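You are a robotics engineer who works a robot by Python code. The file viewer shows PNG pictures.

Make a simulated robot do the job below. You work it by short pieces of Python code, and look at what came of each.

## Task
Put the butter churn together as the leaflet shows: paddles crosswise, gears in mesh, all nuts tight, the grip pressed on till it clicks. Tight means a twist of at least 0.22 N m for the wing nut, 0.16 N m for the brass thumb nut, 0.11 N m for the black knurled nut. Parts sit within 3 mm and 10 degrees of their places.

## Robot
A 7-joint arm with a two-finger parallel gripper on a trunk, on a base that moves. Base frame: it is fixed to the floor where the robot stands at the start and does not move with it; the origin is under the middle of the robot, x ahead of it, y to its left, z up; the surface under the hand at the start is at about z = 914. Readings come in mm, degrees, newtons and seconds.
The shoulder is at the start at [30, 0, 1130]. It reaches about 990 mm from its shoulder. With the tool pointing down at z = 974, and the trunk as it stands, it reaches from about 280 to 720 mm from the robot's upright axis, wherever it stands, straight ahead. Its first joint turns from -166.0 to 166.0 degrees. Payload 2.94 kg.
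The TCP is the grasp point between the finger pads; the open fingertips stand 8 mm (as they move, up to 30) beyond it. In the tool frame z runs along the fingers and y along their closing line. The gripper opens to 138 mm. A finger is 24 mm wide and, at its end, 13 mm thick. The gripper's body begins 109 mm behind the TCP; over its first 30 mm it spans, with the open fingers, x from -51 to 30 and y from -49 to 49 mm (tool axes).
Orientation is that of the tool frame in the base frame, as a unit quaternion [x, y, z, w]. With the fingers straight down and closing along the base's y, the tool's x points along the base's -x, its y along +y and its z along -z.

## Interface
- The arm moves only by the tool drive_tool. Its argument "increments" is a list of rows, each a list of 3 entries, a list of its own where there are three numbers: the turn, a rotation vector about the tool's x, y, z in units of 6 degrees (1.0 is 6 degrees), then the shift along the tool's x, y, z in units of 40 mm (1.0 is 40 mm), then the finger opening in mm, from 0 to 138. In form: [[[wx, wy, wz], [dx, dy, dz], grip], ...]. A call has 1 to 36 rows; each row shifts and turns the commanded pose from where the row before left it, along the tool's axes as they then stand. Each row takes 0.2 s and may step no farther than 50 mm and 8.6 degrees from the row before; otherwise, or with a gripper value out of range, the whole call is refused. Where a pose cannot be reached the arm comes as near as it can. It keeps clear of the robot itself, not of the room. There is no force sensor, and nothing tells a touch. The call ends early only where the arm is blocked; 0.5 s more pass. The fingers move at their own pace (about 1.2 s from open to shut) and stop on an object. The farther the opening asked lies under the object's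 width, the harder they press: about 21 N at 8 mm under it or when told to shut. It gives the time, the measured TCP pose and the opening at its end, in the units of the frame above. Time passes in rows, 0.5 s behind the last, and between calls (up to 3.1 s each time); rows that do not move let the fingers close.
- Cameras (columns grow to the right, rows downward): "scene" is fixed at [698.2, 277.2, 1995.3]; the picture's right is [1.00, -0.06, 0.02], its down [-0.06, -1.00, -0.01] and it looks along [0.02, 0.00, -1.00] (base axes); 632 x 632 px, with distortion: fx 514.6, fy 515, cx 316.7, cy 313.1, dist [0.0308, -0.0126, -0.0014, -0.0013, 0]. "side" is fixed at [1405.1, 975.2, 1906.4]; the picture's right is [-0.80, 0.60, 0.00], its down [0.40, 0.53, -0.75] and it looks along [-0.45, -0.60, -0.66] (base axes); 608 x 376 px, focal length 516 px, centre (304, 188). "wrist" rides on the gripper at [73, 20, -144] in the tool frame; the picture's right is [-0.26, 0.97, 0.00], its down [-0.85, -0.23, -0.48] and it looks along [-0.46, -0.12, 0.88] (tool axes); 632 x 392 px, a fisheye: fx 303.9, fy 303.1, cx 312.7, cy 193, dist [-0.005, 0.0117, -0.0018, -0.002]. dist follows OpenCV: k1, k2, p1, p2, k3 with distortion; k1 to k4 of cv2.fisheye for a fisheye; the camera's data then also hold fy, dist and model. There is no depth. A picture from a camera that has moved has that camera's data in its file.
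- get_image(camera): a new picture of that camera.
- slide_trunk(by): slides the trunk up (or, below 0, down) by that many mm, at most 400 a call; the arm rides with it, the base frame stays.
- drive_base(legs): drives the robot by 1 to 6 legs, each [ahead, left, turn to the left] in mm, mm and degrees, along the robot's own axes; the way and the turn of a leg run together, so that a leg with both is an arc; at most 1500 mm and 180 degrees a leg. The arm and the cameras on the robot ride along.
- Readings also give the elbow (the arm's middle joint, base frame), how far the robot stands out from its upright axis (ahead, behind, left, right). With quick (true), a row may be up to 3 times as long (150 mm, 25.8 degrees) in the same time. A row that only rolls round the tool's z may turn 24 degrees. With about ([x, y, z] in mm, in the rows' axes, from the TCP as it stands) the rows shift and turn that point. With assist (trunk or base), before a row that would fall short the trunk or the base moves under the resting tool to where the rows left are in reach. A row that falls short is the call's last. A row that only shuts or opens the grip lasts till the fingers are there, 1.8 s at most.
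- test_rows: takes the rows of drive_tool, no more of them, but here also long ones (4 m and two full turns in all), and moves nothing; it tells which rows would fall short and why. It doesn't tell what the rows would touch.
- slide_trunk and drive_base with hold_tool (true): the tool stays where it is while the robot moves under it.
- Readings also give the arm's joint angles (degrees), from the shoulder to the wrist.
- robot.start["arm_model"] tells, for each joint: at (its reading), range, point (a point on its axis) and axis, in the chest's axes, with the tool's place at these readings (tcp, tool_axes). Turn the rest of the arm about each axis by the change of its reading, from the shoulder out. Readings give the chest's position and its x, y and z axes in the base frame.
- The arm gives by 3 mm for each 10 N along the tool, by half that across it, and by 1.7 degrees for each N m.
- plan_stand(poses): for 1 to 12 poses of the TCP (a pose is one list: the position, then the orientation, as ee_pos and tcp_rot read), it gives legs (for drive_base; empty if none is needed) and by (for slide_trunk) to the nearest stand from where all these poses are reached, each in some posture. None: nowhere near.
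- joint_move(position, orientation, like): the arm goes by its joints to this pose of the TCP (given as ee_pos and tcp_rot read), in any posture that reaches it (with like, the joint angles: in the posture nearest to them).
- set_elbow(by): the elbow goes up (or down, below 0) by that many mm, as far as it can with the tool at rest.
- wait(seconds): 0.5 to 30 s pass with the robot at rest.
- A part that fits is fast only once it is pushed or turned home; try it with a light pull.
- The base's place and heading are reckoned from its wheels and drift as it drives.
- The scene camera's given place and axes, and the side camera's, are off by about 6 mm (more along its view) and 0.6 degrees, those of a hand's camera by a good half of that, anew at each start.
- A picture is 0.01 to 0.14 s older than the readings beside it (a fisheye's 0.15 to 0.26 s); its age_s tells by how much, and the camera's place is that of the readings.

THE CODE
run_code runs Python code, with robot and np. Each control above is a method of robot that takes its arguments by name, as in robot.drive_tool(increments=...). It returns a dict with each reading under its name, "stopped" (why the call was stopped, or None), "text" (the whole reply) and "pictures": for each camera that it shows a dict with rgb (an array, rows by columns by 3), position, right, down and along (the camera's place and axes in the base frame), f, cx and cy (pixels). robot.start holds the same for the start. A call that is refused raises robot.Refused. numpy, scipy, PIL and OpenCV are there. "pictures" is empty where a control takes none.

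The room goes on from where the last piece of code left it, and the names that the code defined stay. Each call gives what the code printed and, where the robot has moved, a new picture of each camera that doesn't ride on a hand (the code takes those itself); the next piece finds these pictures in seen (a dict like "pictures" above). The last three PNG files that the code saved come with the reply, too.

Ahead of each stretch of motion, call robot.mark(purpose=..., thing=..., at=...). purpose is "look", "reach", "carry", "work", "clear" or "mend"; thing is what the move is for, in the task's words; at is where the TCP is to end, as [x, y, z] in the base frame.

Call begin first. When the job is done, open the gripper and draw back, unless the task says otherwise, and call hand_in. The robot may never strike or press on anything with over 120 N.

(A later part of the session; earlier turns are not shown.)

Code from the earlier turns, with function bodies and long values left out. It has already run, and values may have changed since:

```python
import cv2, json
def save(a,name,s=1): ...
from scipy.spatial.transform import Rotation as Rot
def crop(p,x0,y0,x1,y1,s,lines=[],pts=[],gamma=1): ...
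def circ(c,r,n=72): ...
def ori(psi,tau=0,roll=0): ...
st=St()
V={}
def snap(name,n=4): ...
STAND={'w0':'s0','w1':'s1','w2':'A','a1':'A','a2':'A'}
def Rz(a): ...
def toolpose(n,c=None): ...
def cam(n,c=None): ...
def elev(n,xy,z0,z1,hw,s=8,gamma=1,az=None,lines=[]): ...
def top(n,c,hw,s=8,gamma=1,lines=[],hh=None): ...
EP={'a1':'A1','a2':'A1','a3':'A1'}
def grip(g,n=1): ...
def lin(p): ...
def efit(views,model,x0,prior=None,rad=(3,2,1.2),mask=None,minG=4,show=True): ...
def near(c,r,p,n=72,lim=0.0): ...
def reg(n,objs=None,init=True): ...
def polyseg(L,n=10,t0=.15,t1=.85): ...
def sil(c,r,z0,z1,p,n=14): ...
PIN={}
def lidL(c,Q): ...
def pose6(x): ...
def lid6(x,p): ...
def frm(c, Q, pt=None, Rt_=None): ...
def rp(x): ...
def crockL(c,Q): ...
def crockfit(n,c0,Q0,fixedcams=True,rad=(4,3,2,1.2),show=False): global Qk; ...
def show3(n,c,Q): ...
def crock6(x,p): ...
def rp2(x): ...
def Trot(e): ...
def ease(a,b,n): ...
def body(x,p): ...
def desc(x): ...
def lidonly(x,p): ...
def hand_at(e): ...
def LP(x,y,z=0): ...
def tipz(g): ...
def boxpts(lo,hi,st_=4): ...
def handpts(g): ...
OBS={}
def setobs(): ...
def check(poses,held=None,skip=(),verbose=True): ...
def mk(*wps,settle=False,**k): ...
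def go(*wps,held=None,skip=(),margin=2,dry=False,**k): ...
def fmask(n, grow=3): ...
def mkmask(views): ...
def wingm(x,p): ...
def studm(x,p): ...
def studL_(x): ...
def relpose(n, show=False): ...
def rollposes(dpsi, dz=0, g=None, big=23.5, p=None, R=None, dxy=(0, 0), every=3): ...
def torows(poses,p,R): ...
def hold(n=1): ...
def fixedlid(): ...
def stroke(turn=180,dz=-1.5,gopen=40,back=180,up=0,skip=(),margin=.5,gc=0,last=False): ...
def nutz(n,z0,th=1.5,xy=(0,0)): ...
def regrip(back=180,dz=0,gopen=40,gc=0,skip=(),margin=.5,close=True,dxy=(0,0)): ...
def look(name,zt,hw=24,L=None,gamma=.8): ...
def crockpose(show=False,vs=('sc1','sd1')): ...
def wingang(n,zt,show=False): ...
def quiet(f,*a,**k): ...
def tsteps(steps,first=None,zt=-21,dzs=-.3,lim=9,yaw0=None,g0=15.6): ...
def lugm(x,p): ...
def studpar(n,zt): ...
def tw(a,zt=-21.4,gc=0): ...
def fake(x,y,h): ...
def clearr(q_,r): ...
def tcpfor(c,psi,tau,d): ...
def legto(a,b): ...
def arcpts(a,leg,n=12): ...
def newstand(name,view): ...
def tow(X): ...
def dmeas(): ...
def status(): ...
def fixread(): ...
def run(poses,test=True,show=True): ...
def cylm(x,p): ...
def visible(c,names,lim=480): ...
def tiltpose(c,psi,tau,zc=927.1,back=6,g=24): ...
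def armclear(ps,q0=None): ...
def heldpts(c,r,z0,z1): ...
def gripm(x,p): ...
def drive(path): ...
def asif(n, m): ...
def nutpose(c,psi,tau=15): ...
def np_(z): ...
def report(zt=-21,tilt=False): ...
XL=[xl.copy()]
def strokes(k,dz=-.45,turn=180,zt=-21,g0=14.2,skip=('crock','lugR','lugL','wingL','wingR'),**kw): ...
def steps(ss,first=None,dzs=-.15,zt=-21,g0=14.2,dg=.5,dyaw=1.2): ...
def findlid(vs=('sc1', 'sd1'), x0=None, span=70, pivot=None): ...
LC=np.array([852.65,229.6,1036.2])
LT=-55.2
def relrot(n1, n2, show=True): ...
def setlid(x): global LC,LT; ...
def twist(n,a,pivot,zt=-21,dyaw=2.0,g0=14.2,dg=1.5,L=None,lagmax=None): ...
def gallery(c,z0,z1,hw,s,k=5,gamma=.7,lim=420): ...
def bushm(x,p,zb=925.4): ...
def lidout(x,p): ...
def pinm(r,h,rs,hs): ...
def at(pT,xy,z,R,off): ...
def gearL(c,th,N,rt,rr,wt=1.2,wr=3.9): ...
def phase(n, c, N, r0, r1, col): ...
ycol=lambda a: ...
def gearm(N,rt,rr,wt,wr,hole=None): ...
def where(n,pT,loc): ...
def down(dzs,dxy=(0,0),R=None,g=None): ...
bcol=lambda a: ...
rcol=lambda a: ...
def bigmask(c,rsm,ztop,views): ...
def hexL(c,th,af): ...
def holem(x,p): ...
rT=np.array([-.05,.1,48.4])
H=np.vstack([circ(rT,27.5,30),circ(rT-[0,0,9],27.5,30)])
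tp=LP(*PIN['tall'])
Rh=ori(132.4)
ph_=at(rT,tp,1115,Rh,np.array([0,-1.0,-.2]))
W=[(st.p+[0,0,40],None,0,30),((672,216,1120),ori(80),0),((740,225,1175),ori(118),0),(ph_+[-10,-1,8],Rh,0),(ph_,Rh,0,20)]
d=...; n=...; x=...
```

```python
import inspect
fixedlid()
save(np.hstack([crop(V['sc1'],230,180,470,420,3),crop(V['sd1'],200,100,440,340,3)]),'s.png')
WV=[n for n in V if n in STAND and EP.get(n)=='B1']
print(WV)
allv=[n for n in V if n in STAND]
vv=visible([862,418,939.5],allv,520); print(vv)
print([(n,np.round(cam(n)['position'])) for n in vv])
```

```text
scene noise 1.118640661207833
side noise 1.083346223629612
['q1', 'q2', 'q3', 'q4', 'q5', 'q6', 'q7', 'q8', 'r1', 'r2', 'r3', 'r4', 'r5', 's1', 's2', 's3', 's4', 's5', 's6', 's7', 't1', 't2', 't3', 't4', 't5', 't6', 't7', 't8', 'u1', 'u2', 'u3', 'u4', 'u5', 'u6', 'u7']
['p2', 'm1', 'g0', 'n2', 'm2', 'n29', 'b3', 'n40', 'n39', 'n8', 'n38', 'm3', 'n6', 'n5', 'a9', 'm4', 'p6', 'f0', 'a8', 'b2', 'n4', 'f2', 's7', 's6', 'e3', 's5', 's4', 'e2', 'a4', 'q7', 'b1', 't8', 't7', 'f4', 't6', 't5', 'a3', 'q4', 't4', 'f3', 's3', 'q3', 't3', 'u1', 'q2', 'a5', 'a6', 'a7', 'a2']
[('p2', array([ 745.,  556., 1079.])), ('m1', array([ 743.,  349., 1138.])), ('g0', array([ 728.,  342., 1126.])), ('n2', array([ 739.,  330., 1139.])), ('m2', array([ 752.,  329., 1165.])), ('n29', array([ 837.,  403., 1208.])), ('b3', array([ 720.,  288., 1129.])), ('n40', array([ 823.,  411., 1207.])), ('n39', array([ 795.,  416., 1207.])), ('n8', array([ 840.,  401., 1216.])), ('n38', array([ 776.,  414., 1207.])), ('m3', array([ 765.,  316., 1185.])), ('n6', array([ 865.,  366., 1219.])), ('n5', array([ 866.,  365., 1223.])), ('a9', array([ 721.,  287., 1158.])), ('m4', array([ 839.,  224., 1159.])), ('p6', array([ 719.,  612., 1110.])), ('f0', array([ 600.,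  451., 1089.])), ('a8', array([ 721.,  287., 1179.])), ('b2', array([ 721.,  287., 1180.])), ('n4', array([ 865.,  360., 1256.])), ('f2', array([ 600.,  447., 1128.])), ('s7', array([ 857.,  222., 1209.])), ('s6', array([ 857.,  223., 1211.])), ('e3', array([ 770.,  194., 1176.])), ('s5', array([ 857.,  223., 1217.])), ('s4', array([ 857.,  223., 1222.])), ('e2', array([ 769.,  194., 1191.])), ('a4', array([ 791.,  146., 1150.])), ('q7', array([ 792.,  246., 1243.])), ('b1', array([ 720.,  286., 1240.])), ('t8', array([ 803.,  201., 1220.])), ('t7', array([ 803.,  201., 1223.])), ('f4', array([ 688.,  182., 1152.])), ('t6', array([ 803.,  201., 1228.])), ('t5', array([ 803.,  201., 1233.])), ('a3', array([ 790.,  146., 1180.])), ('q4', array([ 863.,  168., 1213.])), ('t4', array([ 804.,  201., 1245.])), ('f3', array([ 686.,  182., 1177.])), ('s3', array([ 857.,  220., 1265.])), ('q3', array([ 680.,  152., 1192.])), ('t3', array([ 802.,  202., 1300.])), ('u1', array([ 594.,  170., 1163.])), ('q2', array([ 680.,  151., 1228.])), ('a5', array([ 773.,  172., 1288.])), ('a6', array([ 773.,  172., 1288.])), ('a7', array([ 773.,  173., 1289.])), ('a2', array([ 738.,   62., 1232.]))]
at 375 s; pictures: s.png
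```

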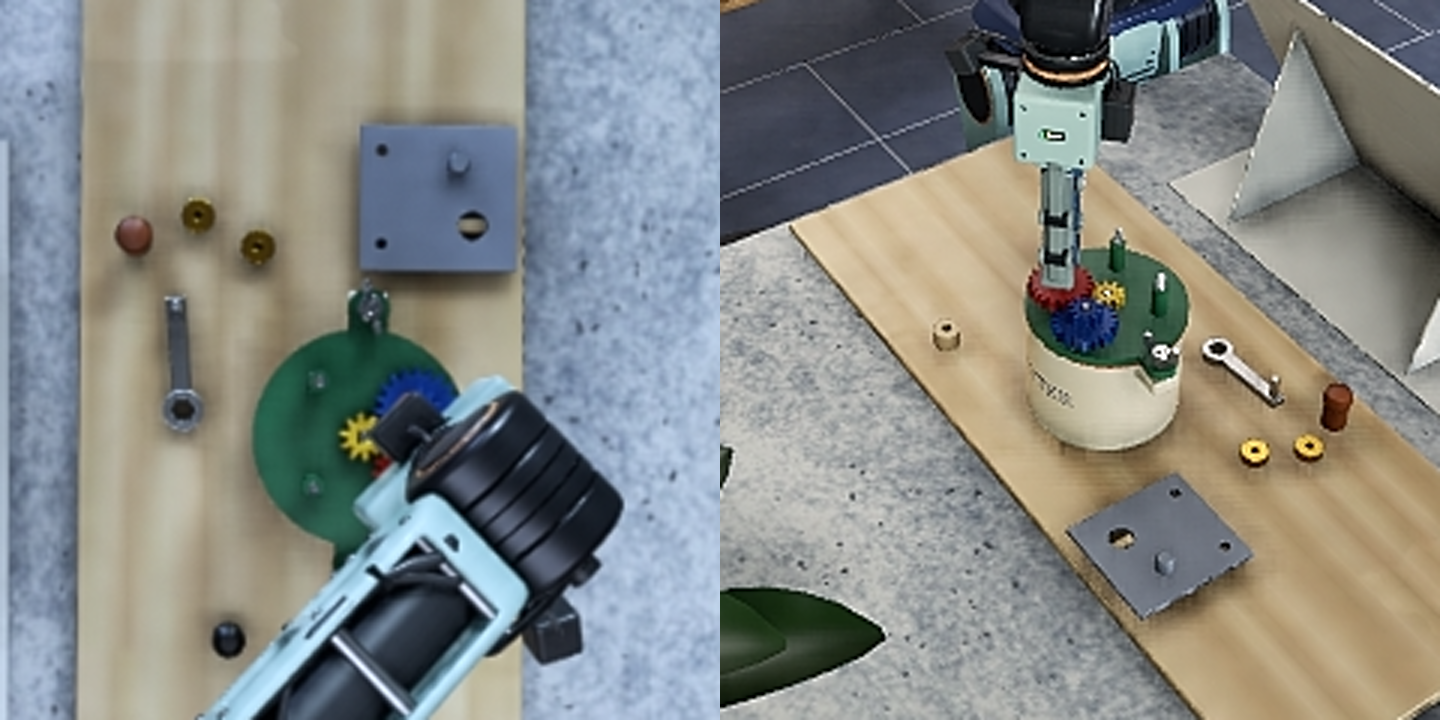

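```python
ims=[top(n,[862,418,939.5],70,4,gamma=.8) for n in ['m1','n2','n4','q7','n29','p2']]
save(np.vstack([np.hstack(ims[:3]),np.hstack(ims[3:])]),'w.png')
ims=[elev(n,[877,441],920,975,30,9,gamma=.7) for n in ['m1','n2','g0','p2','f0','p6']]
save(np.vstack([np.hstack(ims[:3]),np.hstack(ims[3:])]),'w2.png')
```

```text
at 375 s; pictures: w.png, w2.png
```

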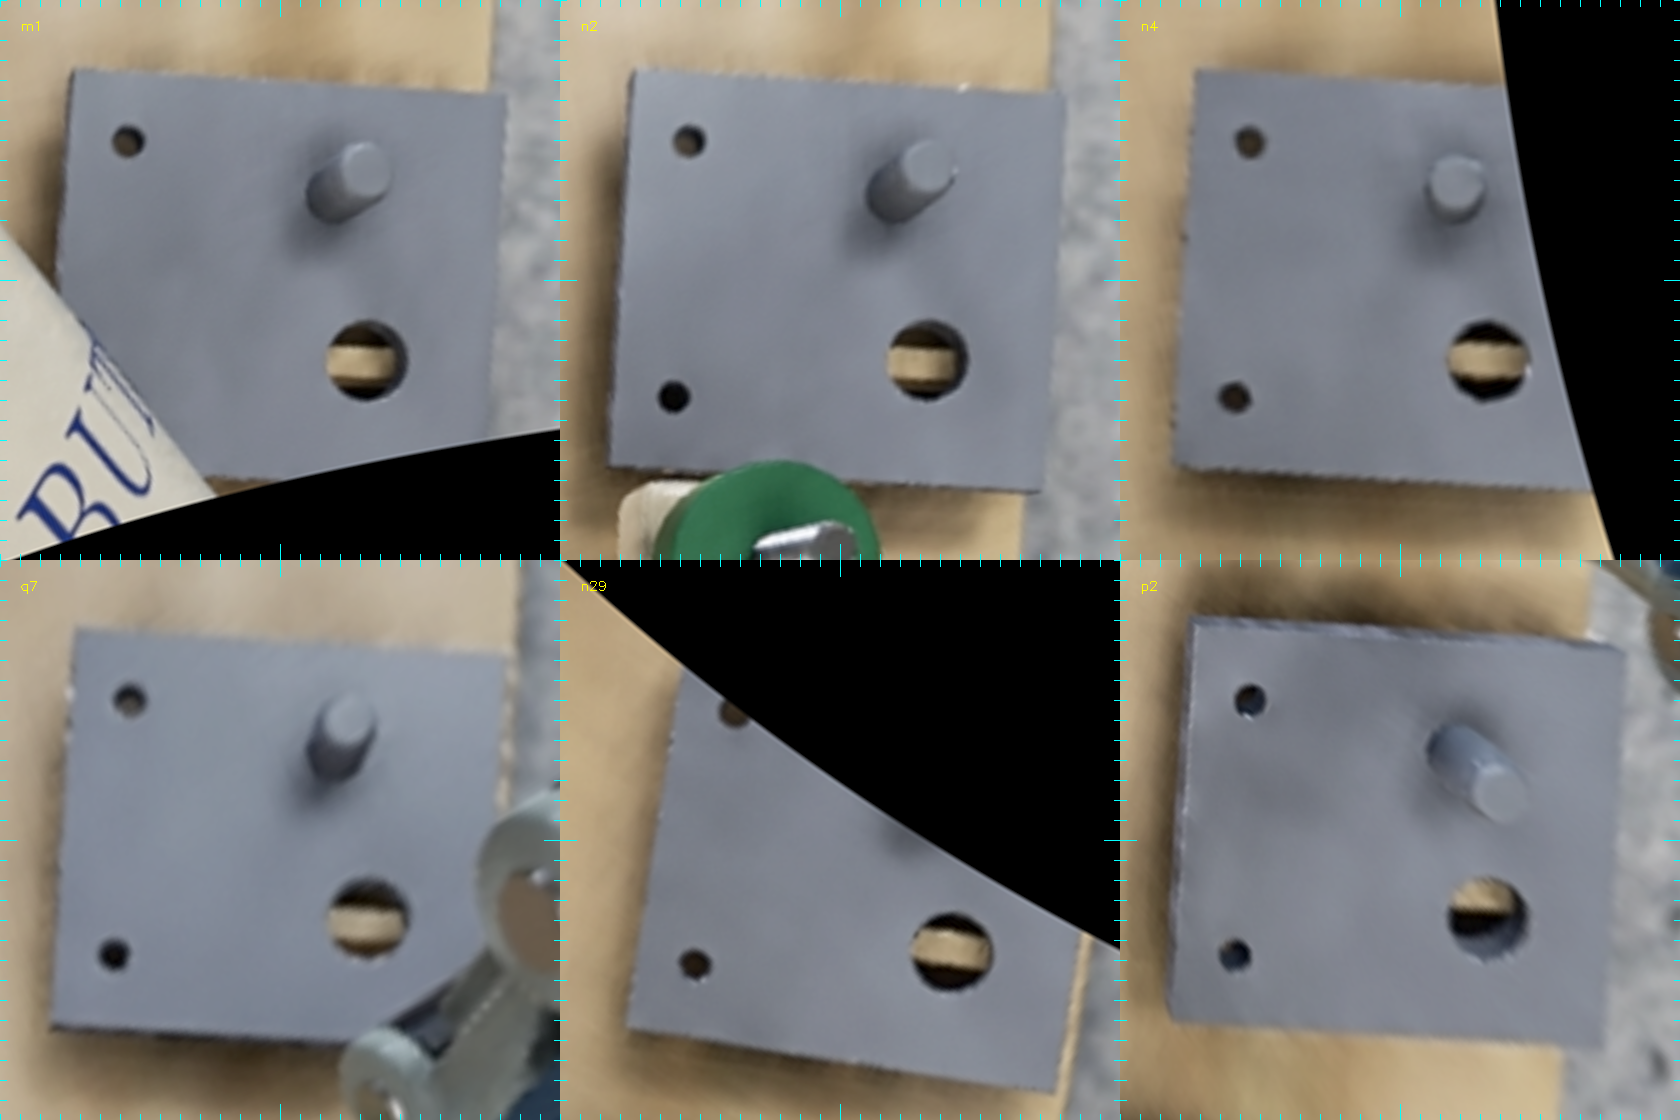

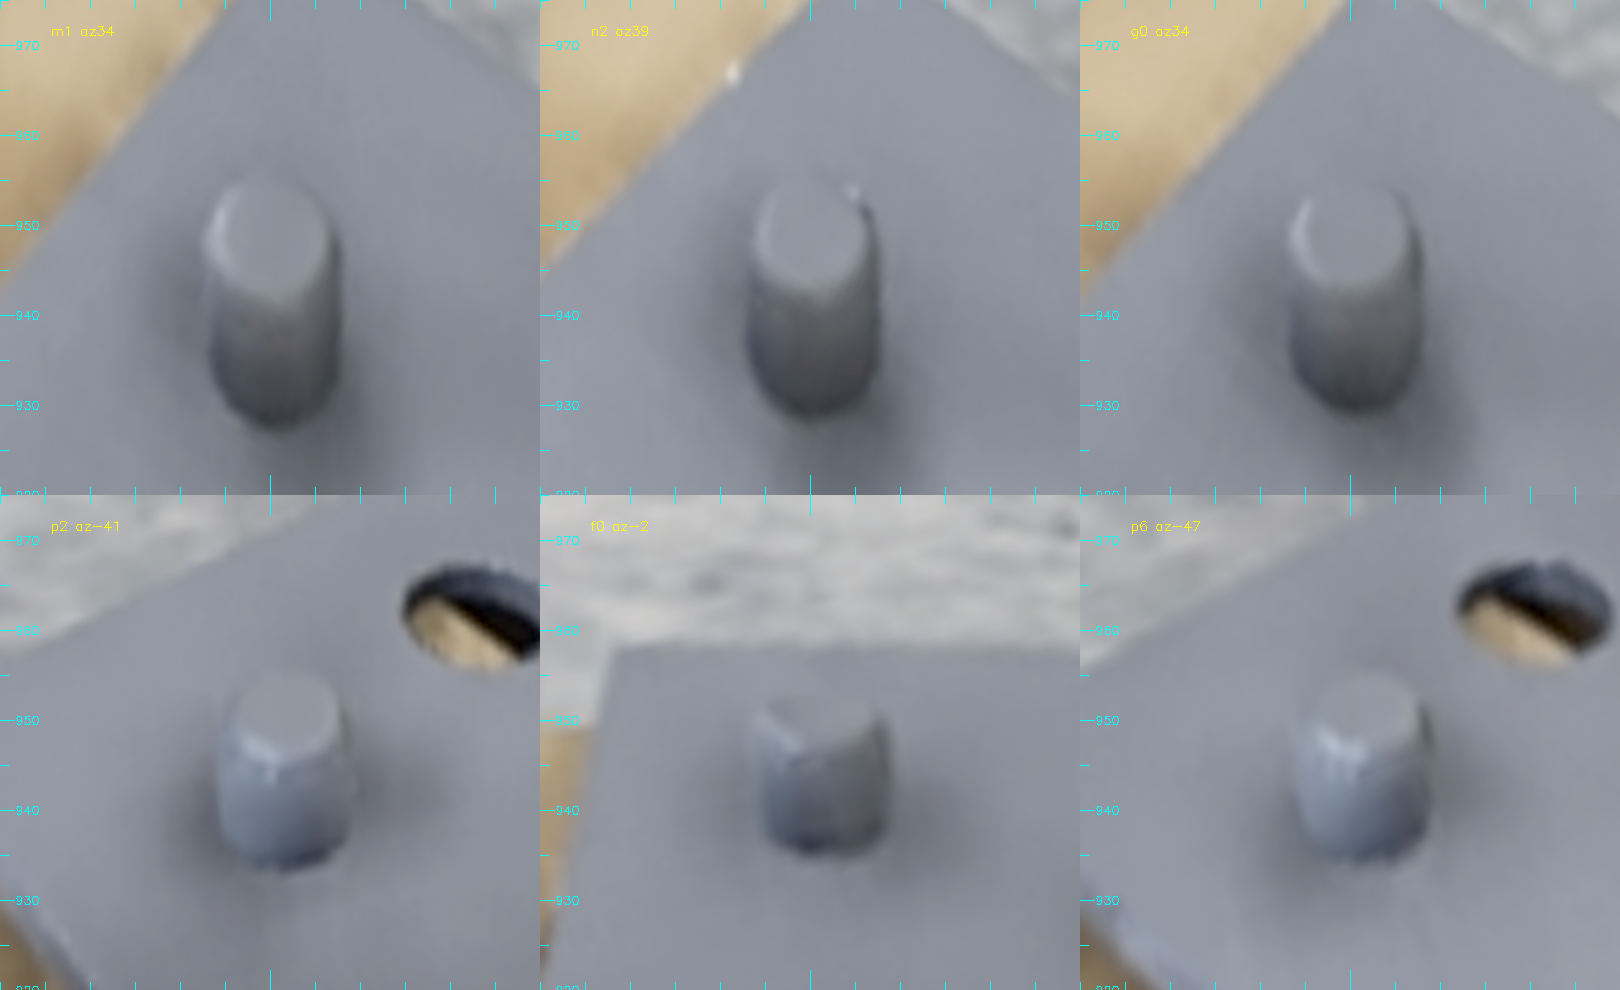

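```python
def platem(x,p,d=None):
    c,Q=pose6(x); d=PD if d is None else d; pl=dict(position=Q.T@(p['position']-c))
    B=np.array([[d[0],d[2],0],[d[1],d[2],0],[d[1],d[3],0],[d[0],d[3],0],[d[0],d[2],0.]]); out=[]
    for L,nr in zip(polyseg(B,24,.05,.95),[(0,-1),(1,0),(0,1),(-1,0)]):
        vis=(pl['position'][:2]-L[12,:2])@nr>0
        out.append(L-[0,0,d[4]] if vis else L)
    out+=[circ([-30,32,0],d[5],20),circ([-30,-32,0],d[5],20),circ([*PIN['tall'],0],d[6],40)]
    out+=sil(d[7:9],d[9],1,d[10]-2,pl,8)+[near(np.array([d[7],d[8],0]),d[9],pl,32,.2)]
    return [(l[0]@Q.T+c,l[1]) if isinstance(l,tuple) else l@Q.T+c for l in out]
PD=np.array([-44,64,-50,50,4,3.7,10,22,22,7,12.])
PV=['m1','n2','g0','n4','q7','p2','p6','f0']
x=efit(PV,lambda x,p:platem(np.r_[x[:4],0,0],p,np.r_[x[4:],12]),np.r_[852.4,418.3,939.5,-3.2,PD[:10]],prior=[2,2,1,1,1,1,1,1,1,.5,.5,1,1,.5],mask=mkmask(PV),show=False)
print(x); PLX=np.r_[x[:4],0,0]; PD=np.r_[x[4:],12]
c_,Q_=pose6(PLX); KN=c_+Q_@[PD[7],PD[8],0]; print('knob',KN)
ims=[elev(n,KN[:2],925,965,22,12,gamma=.7,lines=[circ(KN,PD[9]),circ(KN+[0,0,12],PD[9]-1)]) for n in ['m1','p2','f0']]
save(np.hstack(ims),'w2.png')
t_,R_=toolpose('u7')
def bx(a,b): 
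    X=np.array([[x,y,z] for x in (a[0],b[0]) for y in (a[1],b[1]) for z in (a[2],b[2])],float)
    return [X[[i,j]] for i in range(8) for j in range(i) if bin(i^j).count('1')==1]
Ls=[l@R_.T+t_ for l in bx([-51,-49,-139],[30,49,-109])]
save(np.hstack([crop(cam('sd1'),265,80,355,205,8,gamma=.7),crop(cam('sd1'),265,80,355,205,8,lines=Ls,gamma=.7)]),'w.png')
```

```text
[852.37 418.95 939.14  -3.52 -44.72  64.16 -49.82  49.89   0.15   4.07  10.22  22.17  21.93   7.48]
knob [875.85 439.48 939.14]
at 375 s; pictures: w2.png, w.png
```

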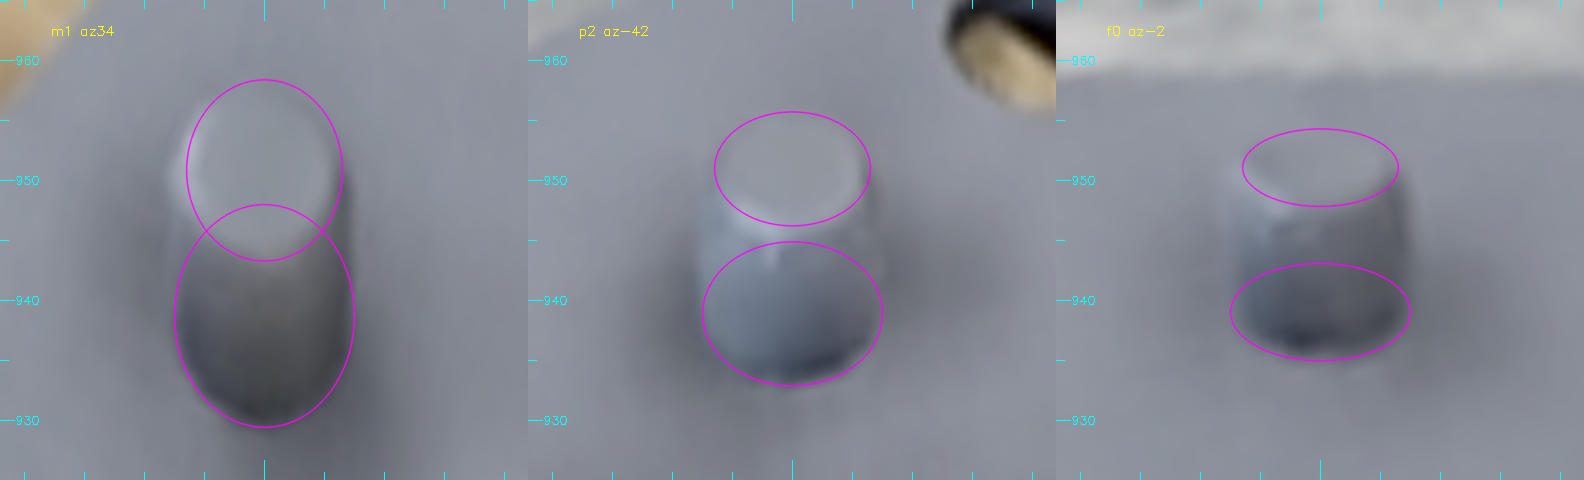

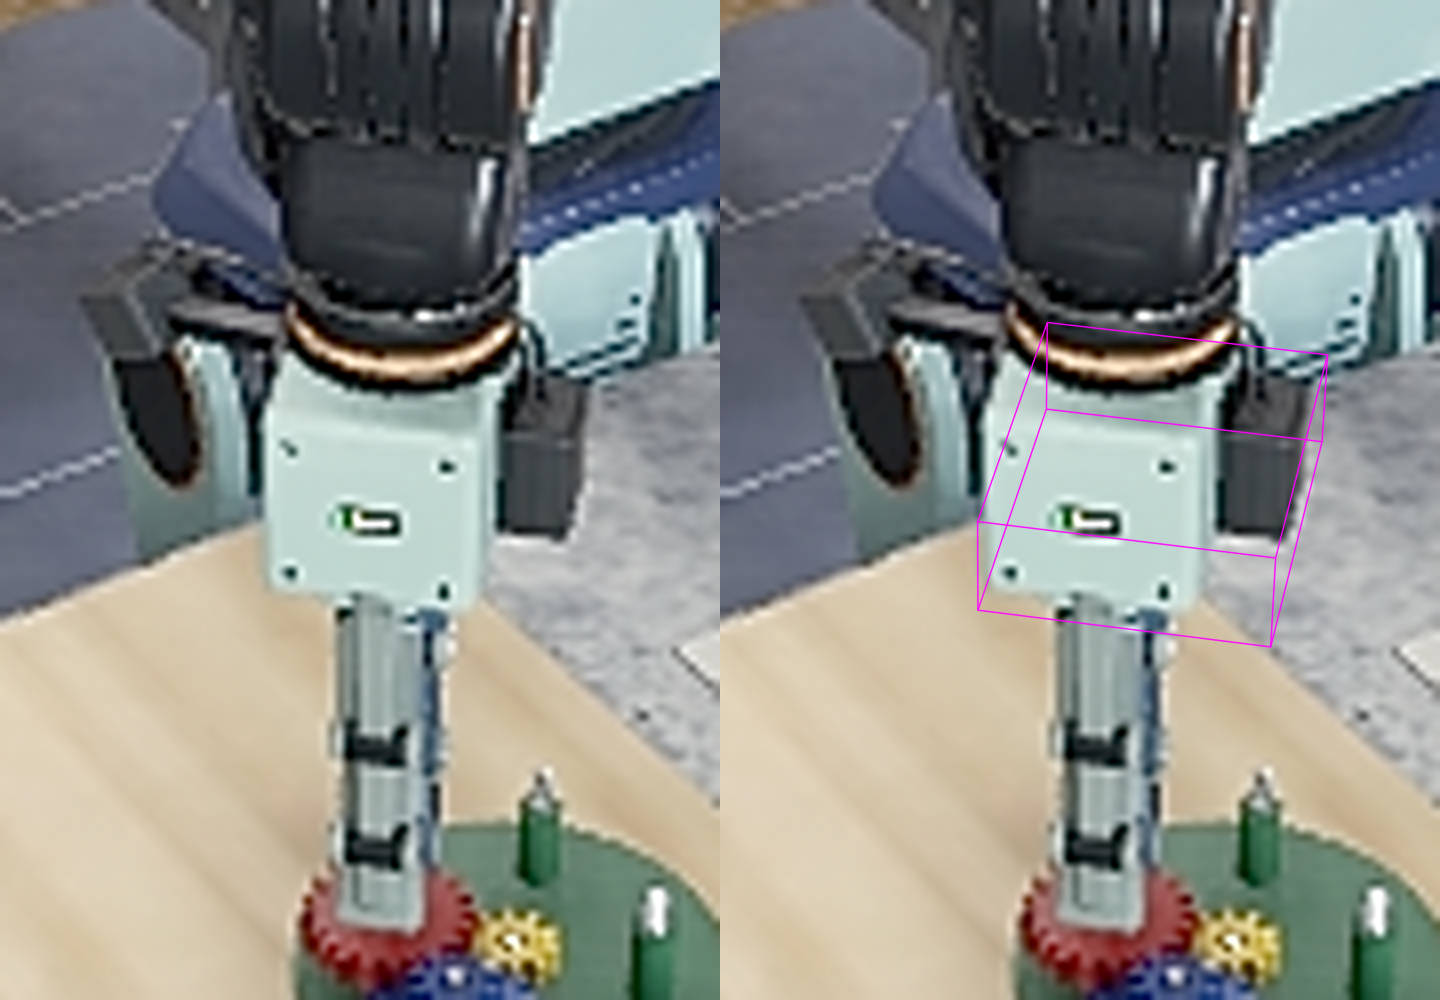

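```python
def tl(phi,tau): return Rot.from_euler('ZYZ',[phi,-tau,-phi],degrees=True).as_matrix()
SHO=np.array([385.8,-214,1230.])
def knobpose(phi,tau,s=4,clr=.9,g=15):
    R=ori(phi-180,-tau); f=np.array([np.cos(np.radians(phi)),np.sin(np.radians(phi)),0])
    low=KN-f*s+[0,0,clr]            # low corner of the pad's end
    xs=R[:,0]*np.sign(R[2,0])       # along the pad's end, upward
    return low+12*xs-tipz(g)*R[:,2],R
def dist(X,ob):
    x,y,r_,z=ob; dr=np.hypot(X[:,0]-x,X[:,1]-y)-r_; dz=X[:,2]-z; return (np.hypot(np.maximum(dr,0),np.maximum(dz,0))+np.minimum(np.maximum(dr,dz),0)).min()
TP=LP(*PIN['tall'])
OBS.update(redon=(*TP[:2],27.5,LC[2]+23),sleeve=(*TP[:2],8.8,LC[2]+50),hexon=(*TP[:2],8.1,LC[2]+60),knob=(*KN[:2],7.5,951.2))
c_,Q_=pose6(PLX)
for phi in (55,60,65,70,75,80):
    for tau in np.arange(18,34,.5):
        p_,R_=knobpose(phi,tau)
        if np.linalg.norm(p_-272*R_[:,2]-SHO)<704: break
    X=handpts(28)@R_.T+p_; a=sorted((round(dist(X,OBS[k]),1),k) for k in OBS if k not in('plate','knob','board'))[:3]
    p2,R2=frm(c_,Q_,p_,R_)(LC+[0,0,31],Rz(LT)); X=handpts(24)@R2.T+p2; b=sorted((round(dist(X,OBS[k]),1),k) for k in ('sleeve','hexon','tall','pstudL','pstudR'))[:2]
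    print(phi,tau,p_,a,b)
```

```text
55 24.0 [873.16 435.64 971.09] [(np.float64(8.5), 'pc2'), (np.float64(9.7), 'wingL'), (np.float64(19.7), 'pc1')] [(np.float64(3.2), 'hexon'), (np.float64(4.0), 'tall')]
60 24.0 [873.5  435.42 971.09] [(np.float64(7.9), 'pc2'), (np.float64(9.2), 'wingL'), (np.float64(19.6), 'pc1')] [(np.float64(5.7), 'hexon'), (np.float64(6.1), 'tall')]
65 24.5 [873.75 434.99 971.08] [(np.float64(6.3), 'wingL'), (np.float64(7.2), 'pc2'), (np.float64(18.8), 'lugL')] [(np.float64(7.4), 'hexon'), (np.float64(7.9), 'tall')]
70 25.0 [874.06 434.57 971.07] [(np.float64(3.7), 'wingL'), (np.float64(6.5), 'pc2'), (np.float64(15.7), 'lugL')] [(np.float64(8.9), 'hexon'), (np.float64(9.6), 'tall')]
75 26.0 [874.35 433.91 971.05] [(np.float64(-1.9), 'wingL'), (np.float64(5.9), 'pc2'), (np.float64(11.1), 'lugL')] [(np.float64(9.9), 'hexon'), (np.float64(10.2), 'tall')]
80 27.0 [874.75 433.26 971.01] [(np.float64(-5.1), 'wingL'), (np.float64(4.9), 'pc2'), (np.float64(8.4), 'lugL')] [(np.float64(10.6), 'hexon'), (np.float64(10.6), 'tall')]
at 375 s; pictures: none, as the robot has not moved
```

```python
pK,RK=knobpose(62,24); print(pK)
sv=st.last; g0=st.g; st.last=dict(sv,finger_gap=32); st.g=32
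W=[([821.1,236.3,1150],ori(105),32),([838,300,1160],tl(58,10)@ori(40),32),([862,395,1125],tl(62,24)@ori(-50),32),(pK+[0,0,34],RK,32)]
ps=mk(*W,settle=True,wv=8.3); check(ps,skip=('board',)); armclear(ps)
print([int(np.linalg.norm(p_-272*R_[:,2]-SHO)) for p_,R_,g in ps],len(ps))
st.last=sv; st.g=g0
print(robot.test_rows(increments=torows(ps[:36],st.p,st.R))['text'])
```

```text
[873.65 435.34 971.09]
clearance: sleeve 6.4@1, hexon 7.1@1, tall 11.2@1, bluehubon 13.1@1, redon 13.5@1, short 15.6@1 of 34
arm axis to leaflet 108.0 max reach 703 end q [ 25.  77. -44.  30.  53.  58. 156.]
[642, 646, 651, 655, 658, 660, 661, 663, 664, 665, 666, 668, 671, 673, 674, 675, 676, 676, 677, 677, 677, 678, 679, 681, 683, 685, 687, 690, 694, 697, 701, 703, 703, 703] 34
every row is in reach
at 375 s; pictures: scene, side
```

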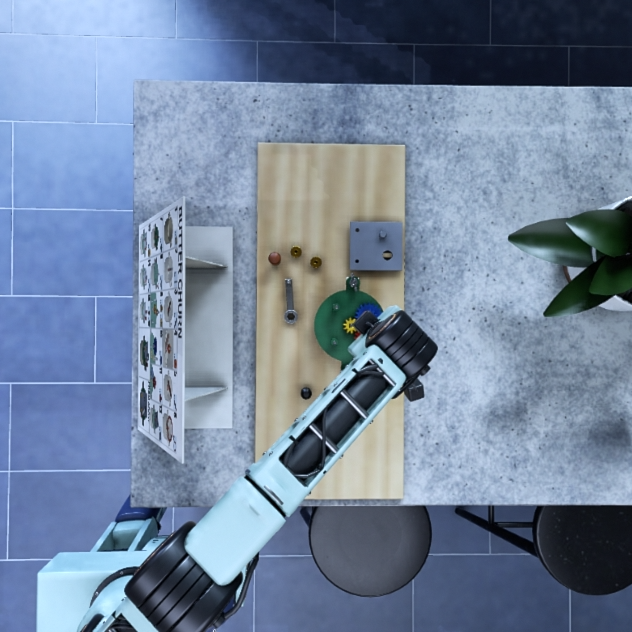

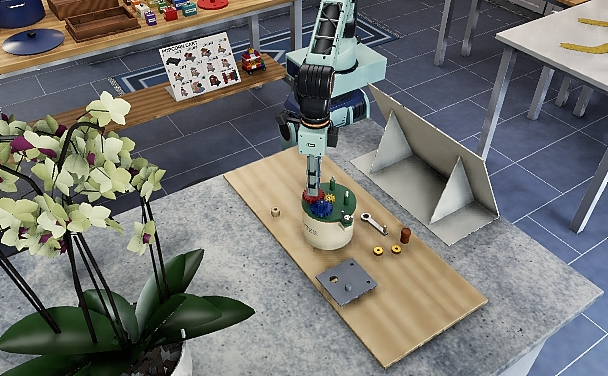

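```python
robot.mark(purpose='clear',thing='red gear',at=[821,236,1150])
grip(32)
robot.mark(purpose='reach',thing='cover plate',at=pK.round(1).tolist())
go(W[0],W[1],settle=True,wv=8.3,skip=('board',))
snap('v1'); reg('v1',['board']); fixedlid()
x=efit(['v1'],lid6,XL[0],prior=[2,2,.2,1,.05,.05],mask=mkmask(['v1']),show=False); print(x)
save(np.hstack([top('v1',LP(20,0,20),55,7,gamma=.8),cv2.resize(crop(cam('sd1'),290,175,350,235,12,gamma=.8),(770,770))]),'w.png')
```

```text
t 375.6 cmd [ 821.1   236.3  1094.72] [132.4  -0.    0. ] | meas-cmd [ 0.59  0.72 -2.42] [ 0.09  0.21 -0.23] gap 31.6 q [35.2, 47.2, -11.6, 63.1, 9.3, 70.6, -91.4] up 3.0
clearance: sleeve 6.4@1, hexon 7.1@1, tall 11.2@1, bluehubon 12.7@1, redon 13.1@1, short 15.2@1 of 15
t 378.8 cmd [ 838.  300. 1160.] [39.74  9.51  3.12] | meas-cmd [-0.89  0.54 -1.7 ] [-0.26 -0.11 -0.28] gap 31.6 q [26.2, 49.5, -29.1, 52.5, 25.2, 73.2, -2.6] up 3.0
v1 cam in cmd tool [  74.38   28.3  -143.75]
v1 {'sc': 250, 'a1': 105, 'a2': 95, 'a3': 68} v1 true-cmd [-0.11 -1.11 -0.52] [-0.11 -0.13  0.01]
scene noise 1.1187707554266346
side noise 1.083503193157513
[ 790.53  258.81 1036.53   -6.16    0.02   -0.01]
at 379 s; pictures: scene, side, w.png
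```

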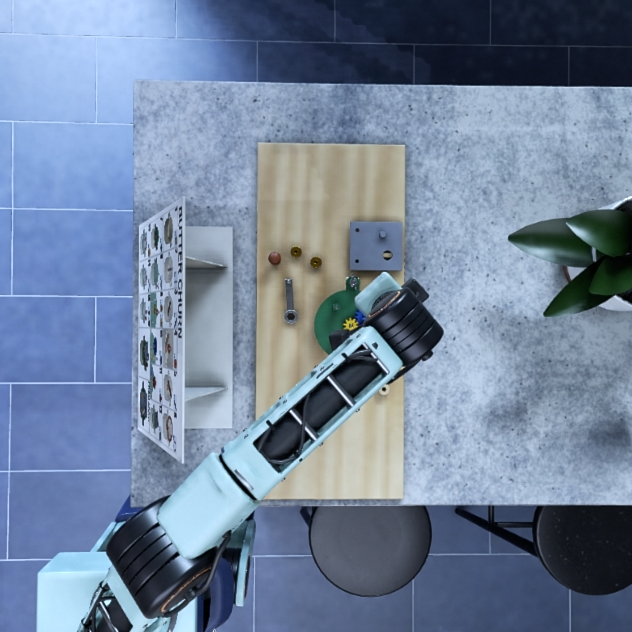

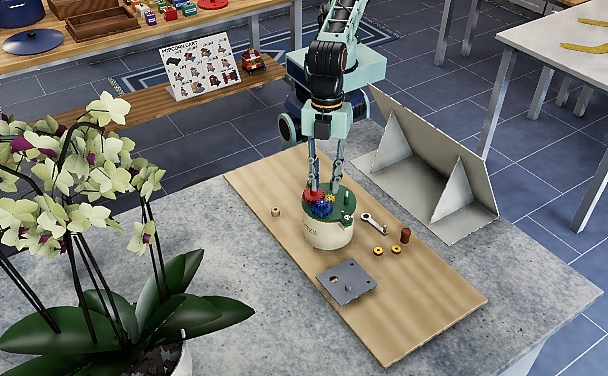

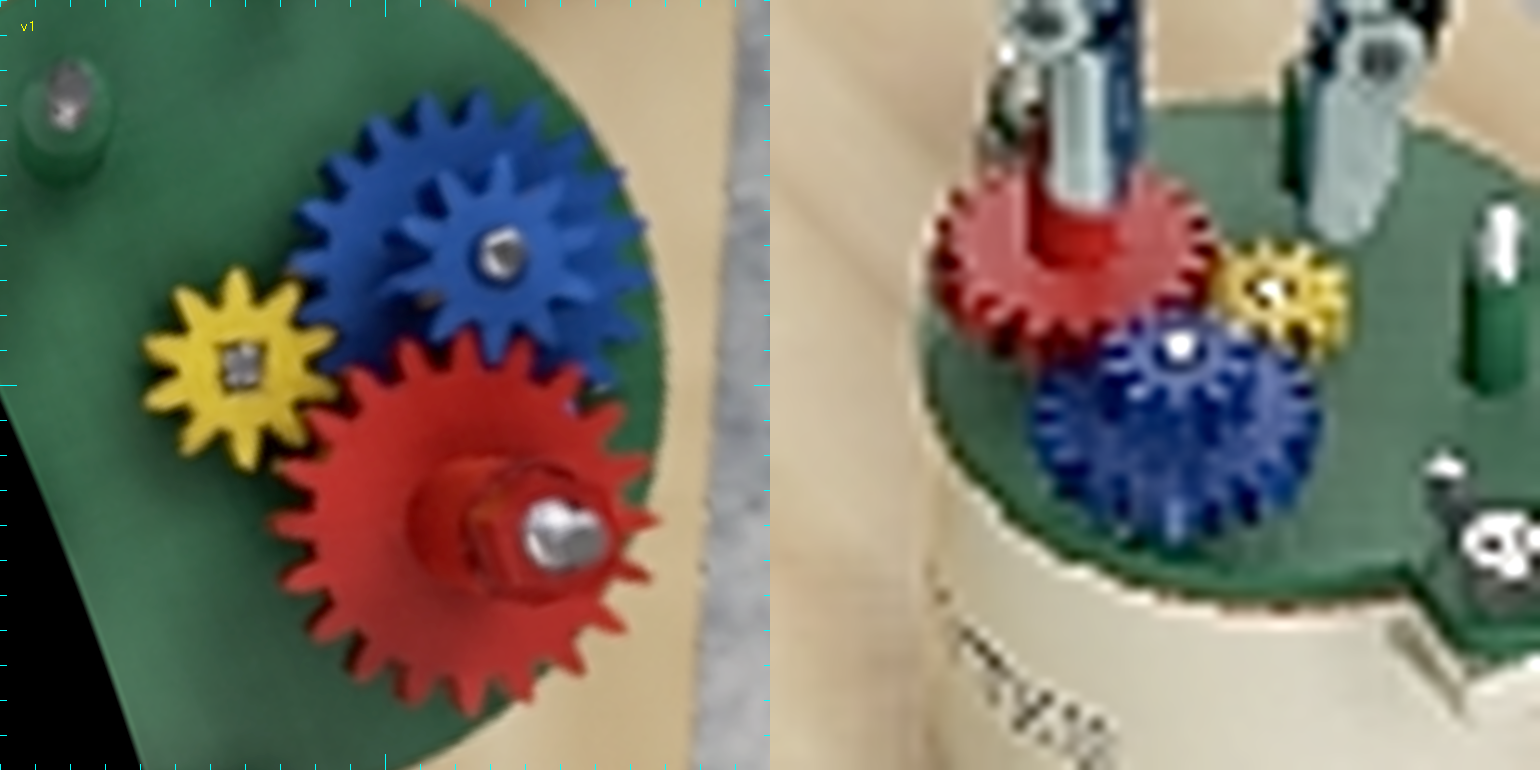

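```python
ps=mk(W[2],W[3],settle=True,wv=8.3); armclear(ps)
go(W[2],W[3],settle=True,wv=8.3,skip=('board',))
snap('v2'); reg('v2',['board'])
x=efit(['v2'],platem,PLX,prior=[2,2,.3,1,.1,.1],mask=mkmask(['v2'])); print(x,PLX)
save(crop(cam('v2'),0,0,632,392,2,gamma=.8),'w.png')
```

```text
arm axis to leaflet 108.0 max reach 703 end q [ 25.  77. -45.  31.  54.  58. 155.]
clearance: knob 23.5@23, wingL 28.9@22, plate 33.0@22, pc1 37.4@22, pc2 38.4@22, studL 43.8@22 of 23
t 383.6 cmd [ 873.65  435.34 1005.09] [-118.  -24.   -0.] | meas-cmd [ 1.59 -0.06 -2.69] [-0.09  0.12  0.07] gap 31.6 q [25.5, 77.5, -43.7, 29.7, 52.9, 58.7, 155.8] up 3.0
v2 cam in cmd tool [  72.38   13.71 -140.85]
v2 {'sc': 177, 'a1': 84, 'a2': 54, 'a3': 75} v2 true-cmd [ 0.63 -1.43 -1.7 ] [-0.1   0.16 -0.12]
  v0 c0 n11 med 0.08 mad 0.09;  v0 c1 n5 med -0.07 mad 0.17;  v0 c2 n11 med 0.09 mad 0.21;  v0 c3 n6 med 0.13 mad 0.25;  v0 c5 n21 med -0.05 mad 0.16;  v0 c7 n8 med -0.05 mad 0.05;  v0 c8 n8 med 0.65 mad 0.65;  v0 c9 n12 med -0.06 mad 0.19;
fit [852.09 419.01 939.18  -3.55  -0.01   0.01] +- [0.05 0.04 0.14 0.06 0.08 0.08]
[852.09 419.01 939.18  -3.55  -0.01   0.01] [852.37 418.95 939.14  -3.52   0.     0.  ]
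at 384 s; pictures: scene, side, w.png
```

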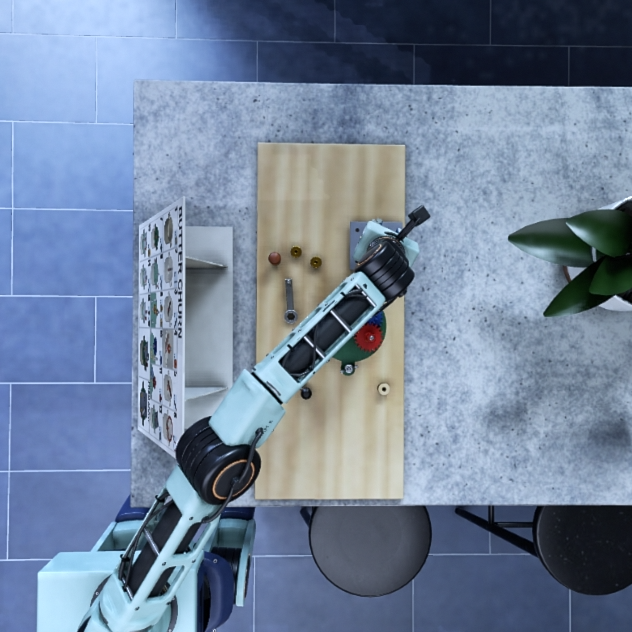

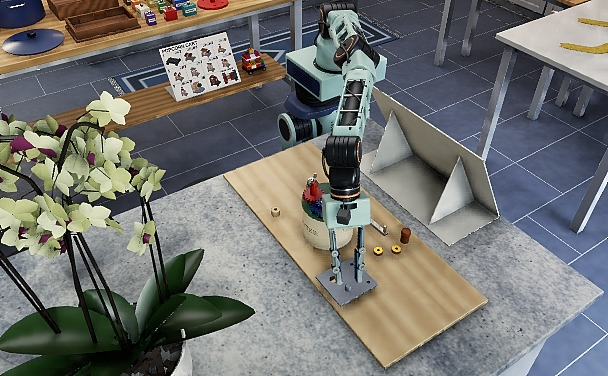

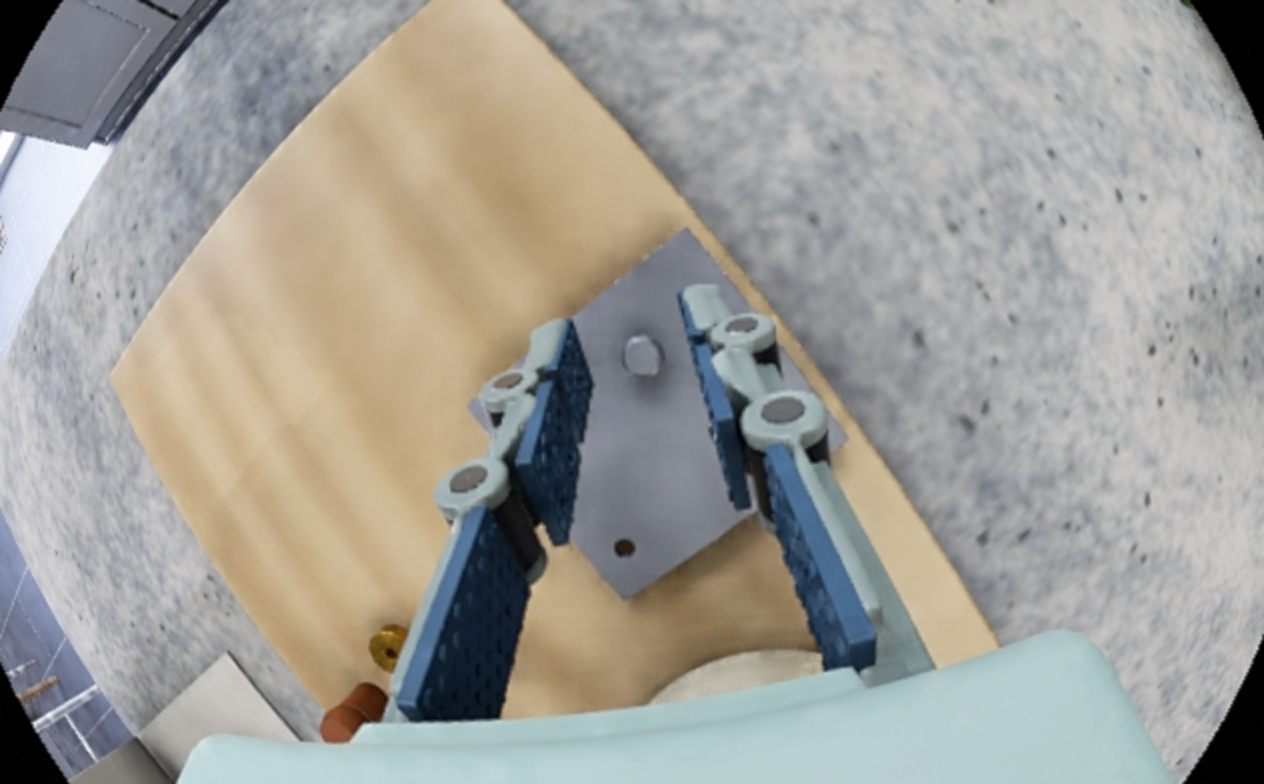

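```python
PLX=np.r_[852.15,419.0,939.15,-3.54,0,0]; c_,Q_=pose6(PLX); KN=c_+Q_@[PD[7],PD[8],0]; pK,RK=knobpose(62,24)
off=np.array([.63,-1.43,-1.2]); pc=pK-off+[0,0,.2]
ps=[(pc+[0,0,24],RK,24),(pc+[0,0,12],RK,24),(pc+[0,0,4],RK,24),(pc,RK,24),(pc,RK,24)]
check(ps,skip=('board','plate','knob')); run(ps)
snap('v3'); reg('v3',['board']); t_,R_=toolpose('v3')
x=efit(['v3'],platem,PLX,prior=[2,2,.1,1,.1,.1],mask=mkmask(['v3'])); print(x,'true-want',t_-pK)
save(crop(cam('v3'),180,80,480,330,4,gamma=.8),'w.png')
```

```text
clearance: pc2 8.3@4, wingL 10.2@4, pc1 16.4@4, lugL 22.5@4, studL 26.5@4, crock 40.4@4 of 5
t 384.7 cmd [872.8  436.81 972.49] [-118.  -24.    0.] | meas-cmd [ 1.74 -1.13 -0.99] [-0.09  0.12  0.07] gap 23.5 q [25.6, 80.1, -42.9, 29.3, 53.1, 56.2, 155.6] up 3.0
v3 cam in cmd tool [  72.83   13.94 -143.71]
v3 {'sc': 137, 'a1': 76, 'a2': 40, 'a3': 64} v3 true-cmd [ 0.65 -0.95  2.16] [-0.07  0.15 -0.  ]
  v0 c0 n10 med -0.02 mad 0.10;  v0 c1 n13 med 0.06 mad 0.18;  v0 c2 n14 med -0.01 mad 0.26;  v0 c3 n5 med 0.07 mad 0.07;  v0 c5 n21 med -0.02 mad 0.19;  v0 c7 n8 med 0.06 mad 0.06;  v0 c9 n10 med -0.18 mad 0.19;
fit [852.15 418.98 939.19  -3.57  -0.     0.01] +- [0.04 0.04 0.07 0.05 0.08 0.08]
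[852.15 418.98 939.19  -3.57  -0.     0.01] true-want [0.02 0.48 3.56]
at 385 s; pictures: scene, side, w.png
```

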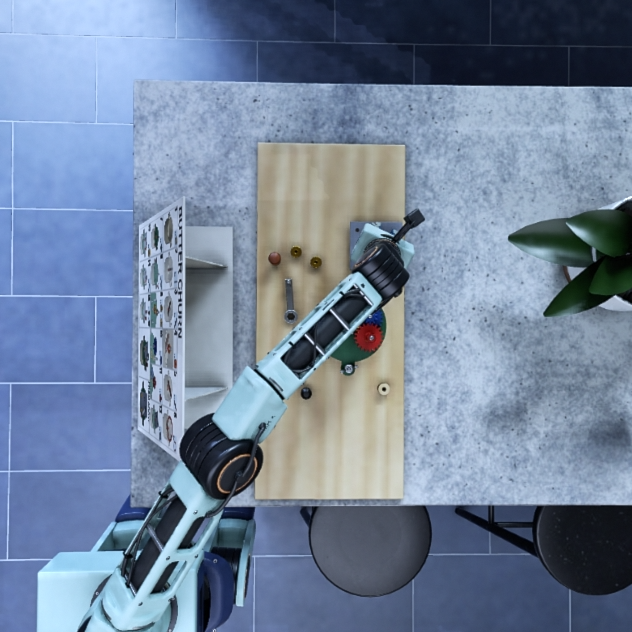

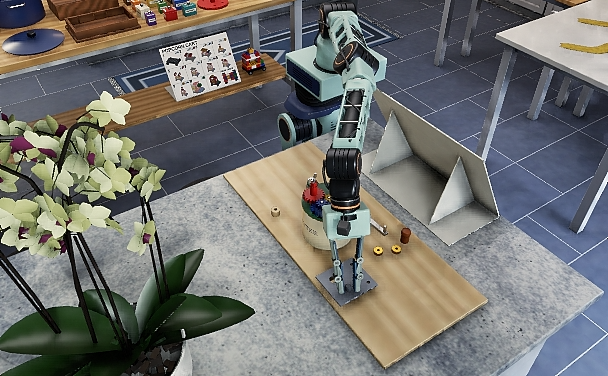

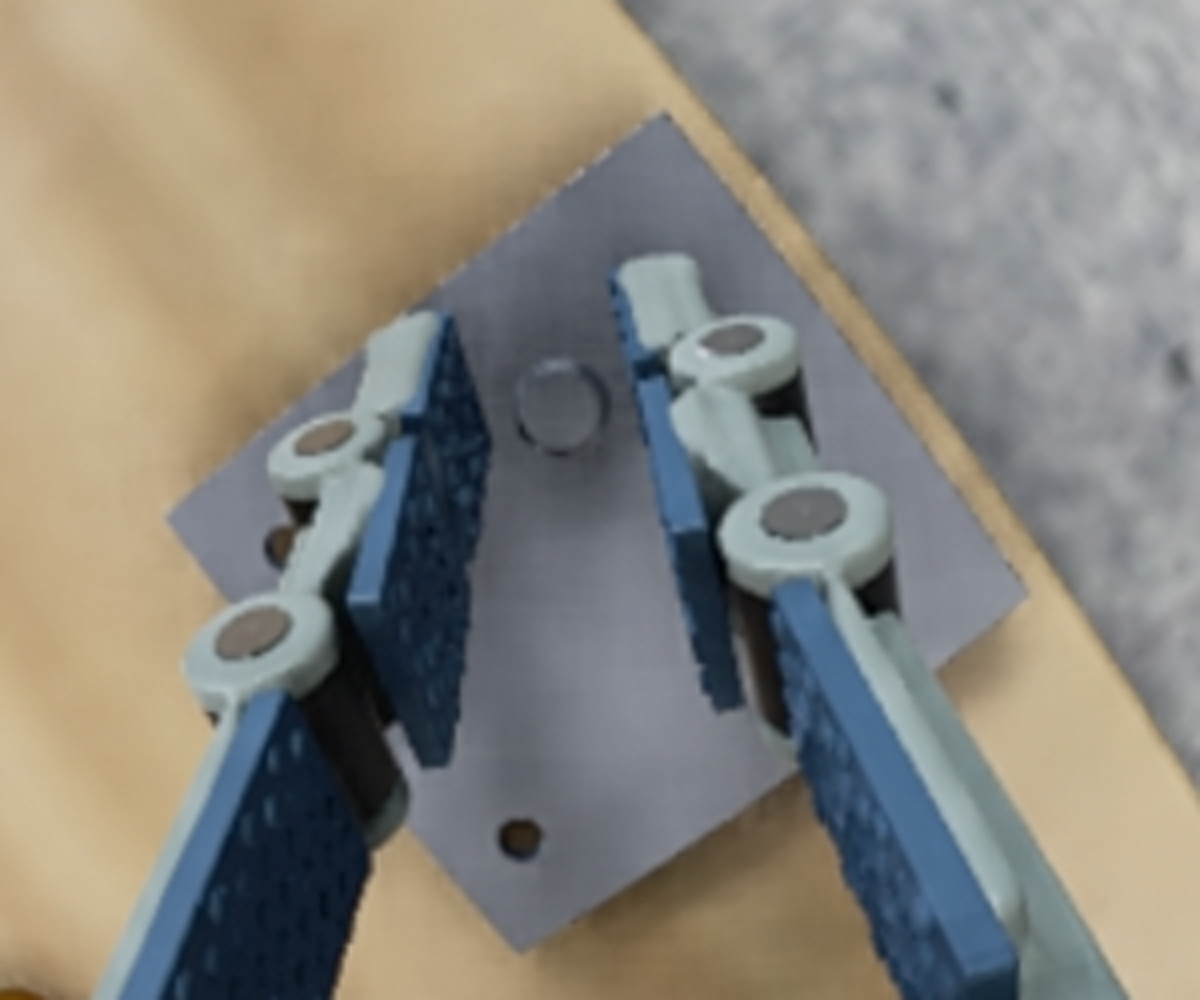

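```python
p1=st.p+[0,-.3,-3.2]
run([(p1,RK,24),(p1,RK,24)])
snap('v4'); reg('v4',['board']); t_,R_=toolpose('v4')
x=efit(['v4'],platem,PLX,prior=[2,2,.1,1,.1,.1],mask=mkmask(['v4']),show=False); print(x,'true-want',t_-pK)
g=st.last['finger_gap']; Ls=[np.array([[-12,s*g/2,0],[-12,s*g/2,tipz(g)],[12,s*g/2,tipz(g)],[12,s*g/2,0]])@R_.T+t_ for s in(1,-1)]
print([l[1] for l in Ls])
save(crop(cam('v4'),260,120,380,220,10,gamma=.6,lines=Ls+[circ(KN,7.5)]),'w.png')
```

```text
t 385.2 cmd [872.8  436.51 969.29] [-118.  -24.    0.] | meas-cmd [ 1.64 -0.83  2.11] [ 0.19 -0.13  0.11] gap 23.5 q [25.4, 79.9, -42.7, 30.1, 53.2, 55.5, 155.1] up 3.0
v4 cam in cmd tool [  74.13   14.15 -145.53]
v4 {'sc': 134, 'a1': 75, 'a2': 39, 'a3': 61} v4 true-cmd [ 0.98 -0.83  2.54] [-0.03  0.06 -0.03]
[852.09 419.28 939.17  -3.44  -0.01  -0.01] true-want [0.35 0.3  0.74]
[array([884.6 , 431.04, 940.03]), array([863.86, 442.08, 940.05])]
at 385 s; pictures: scene, side, w.png
```

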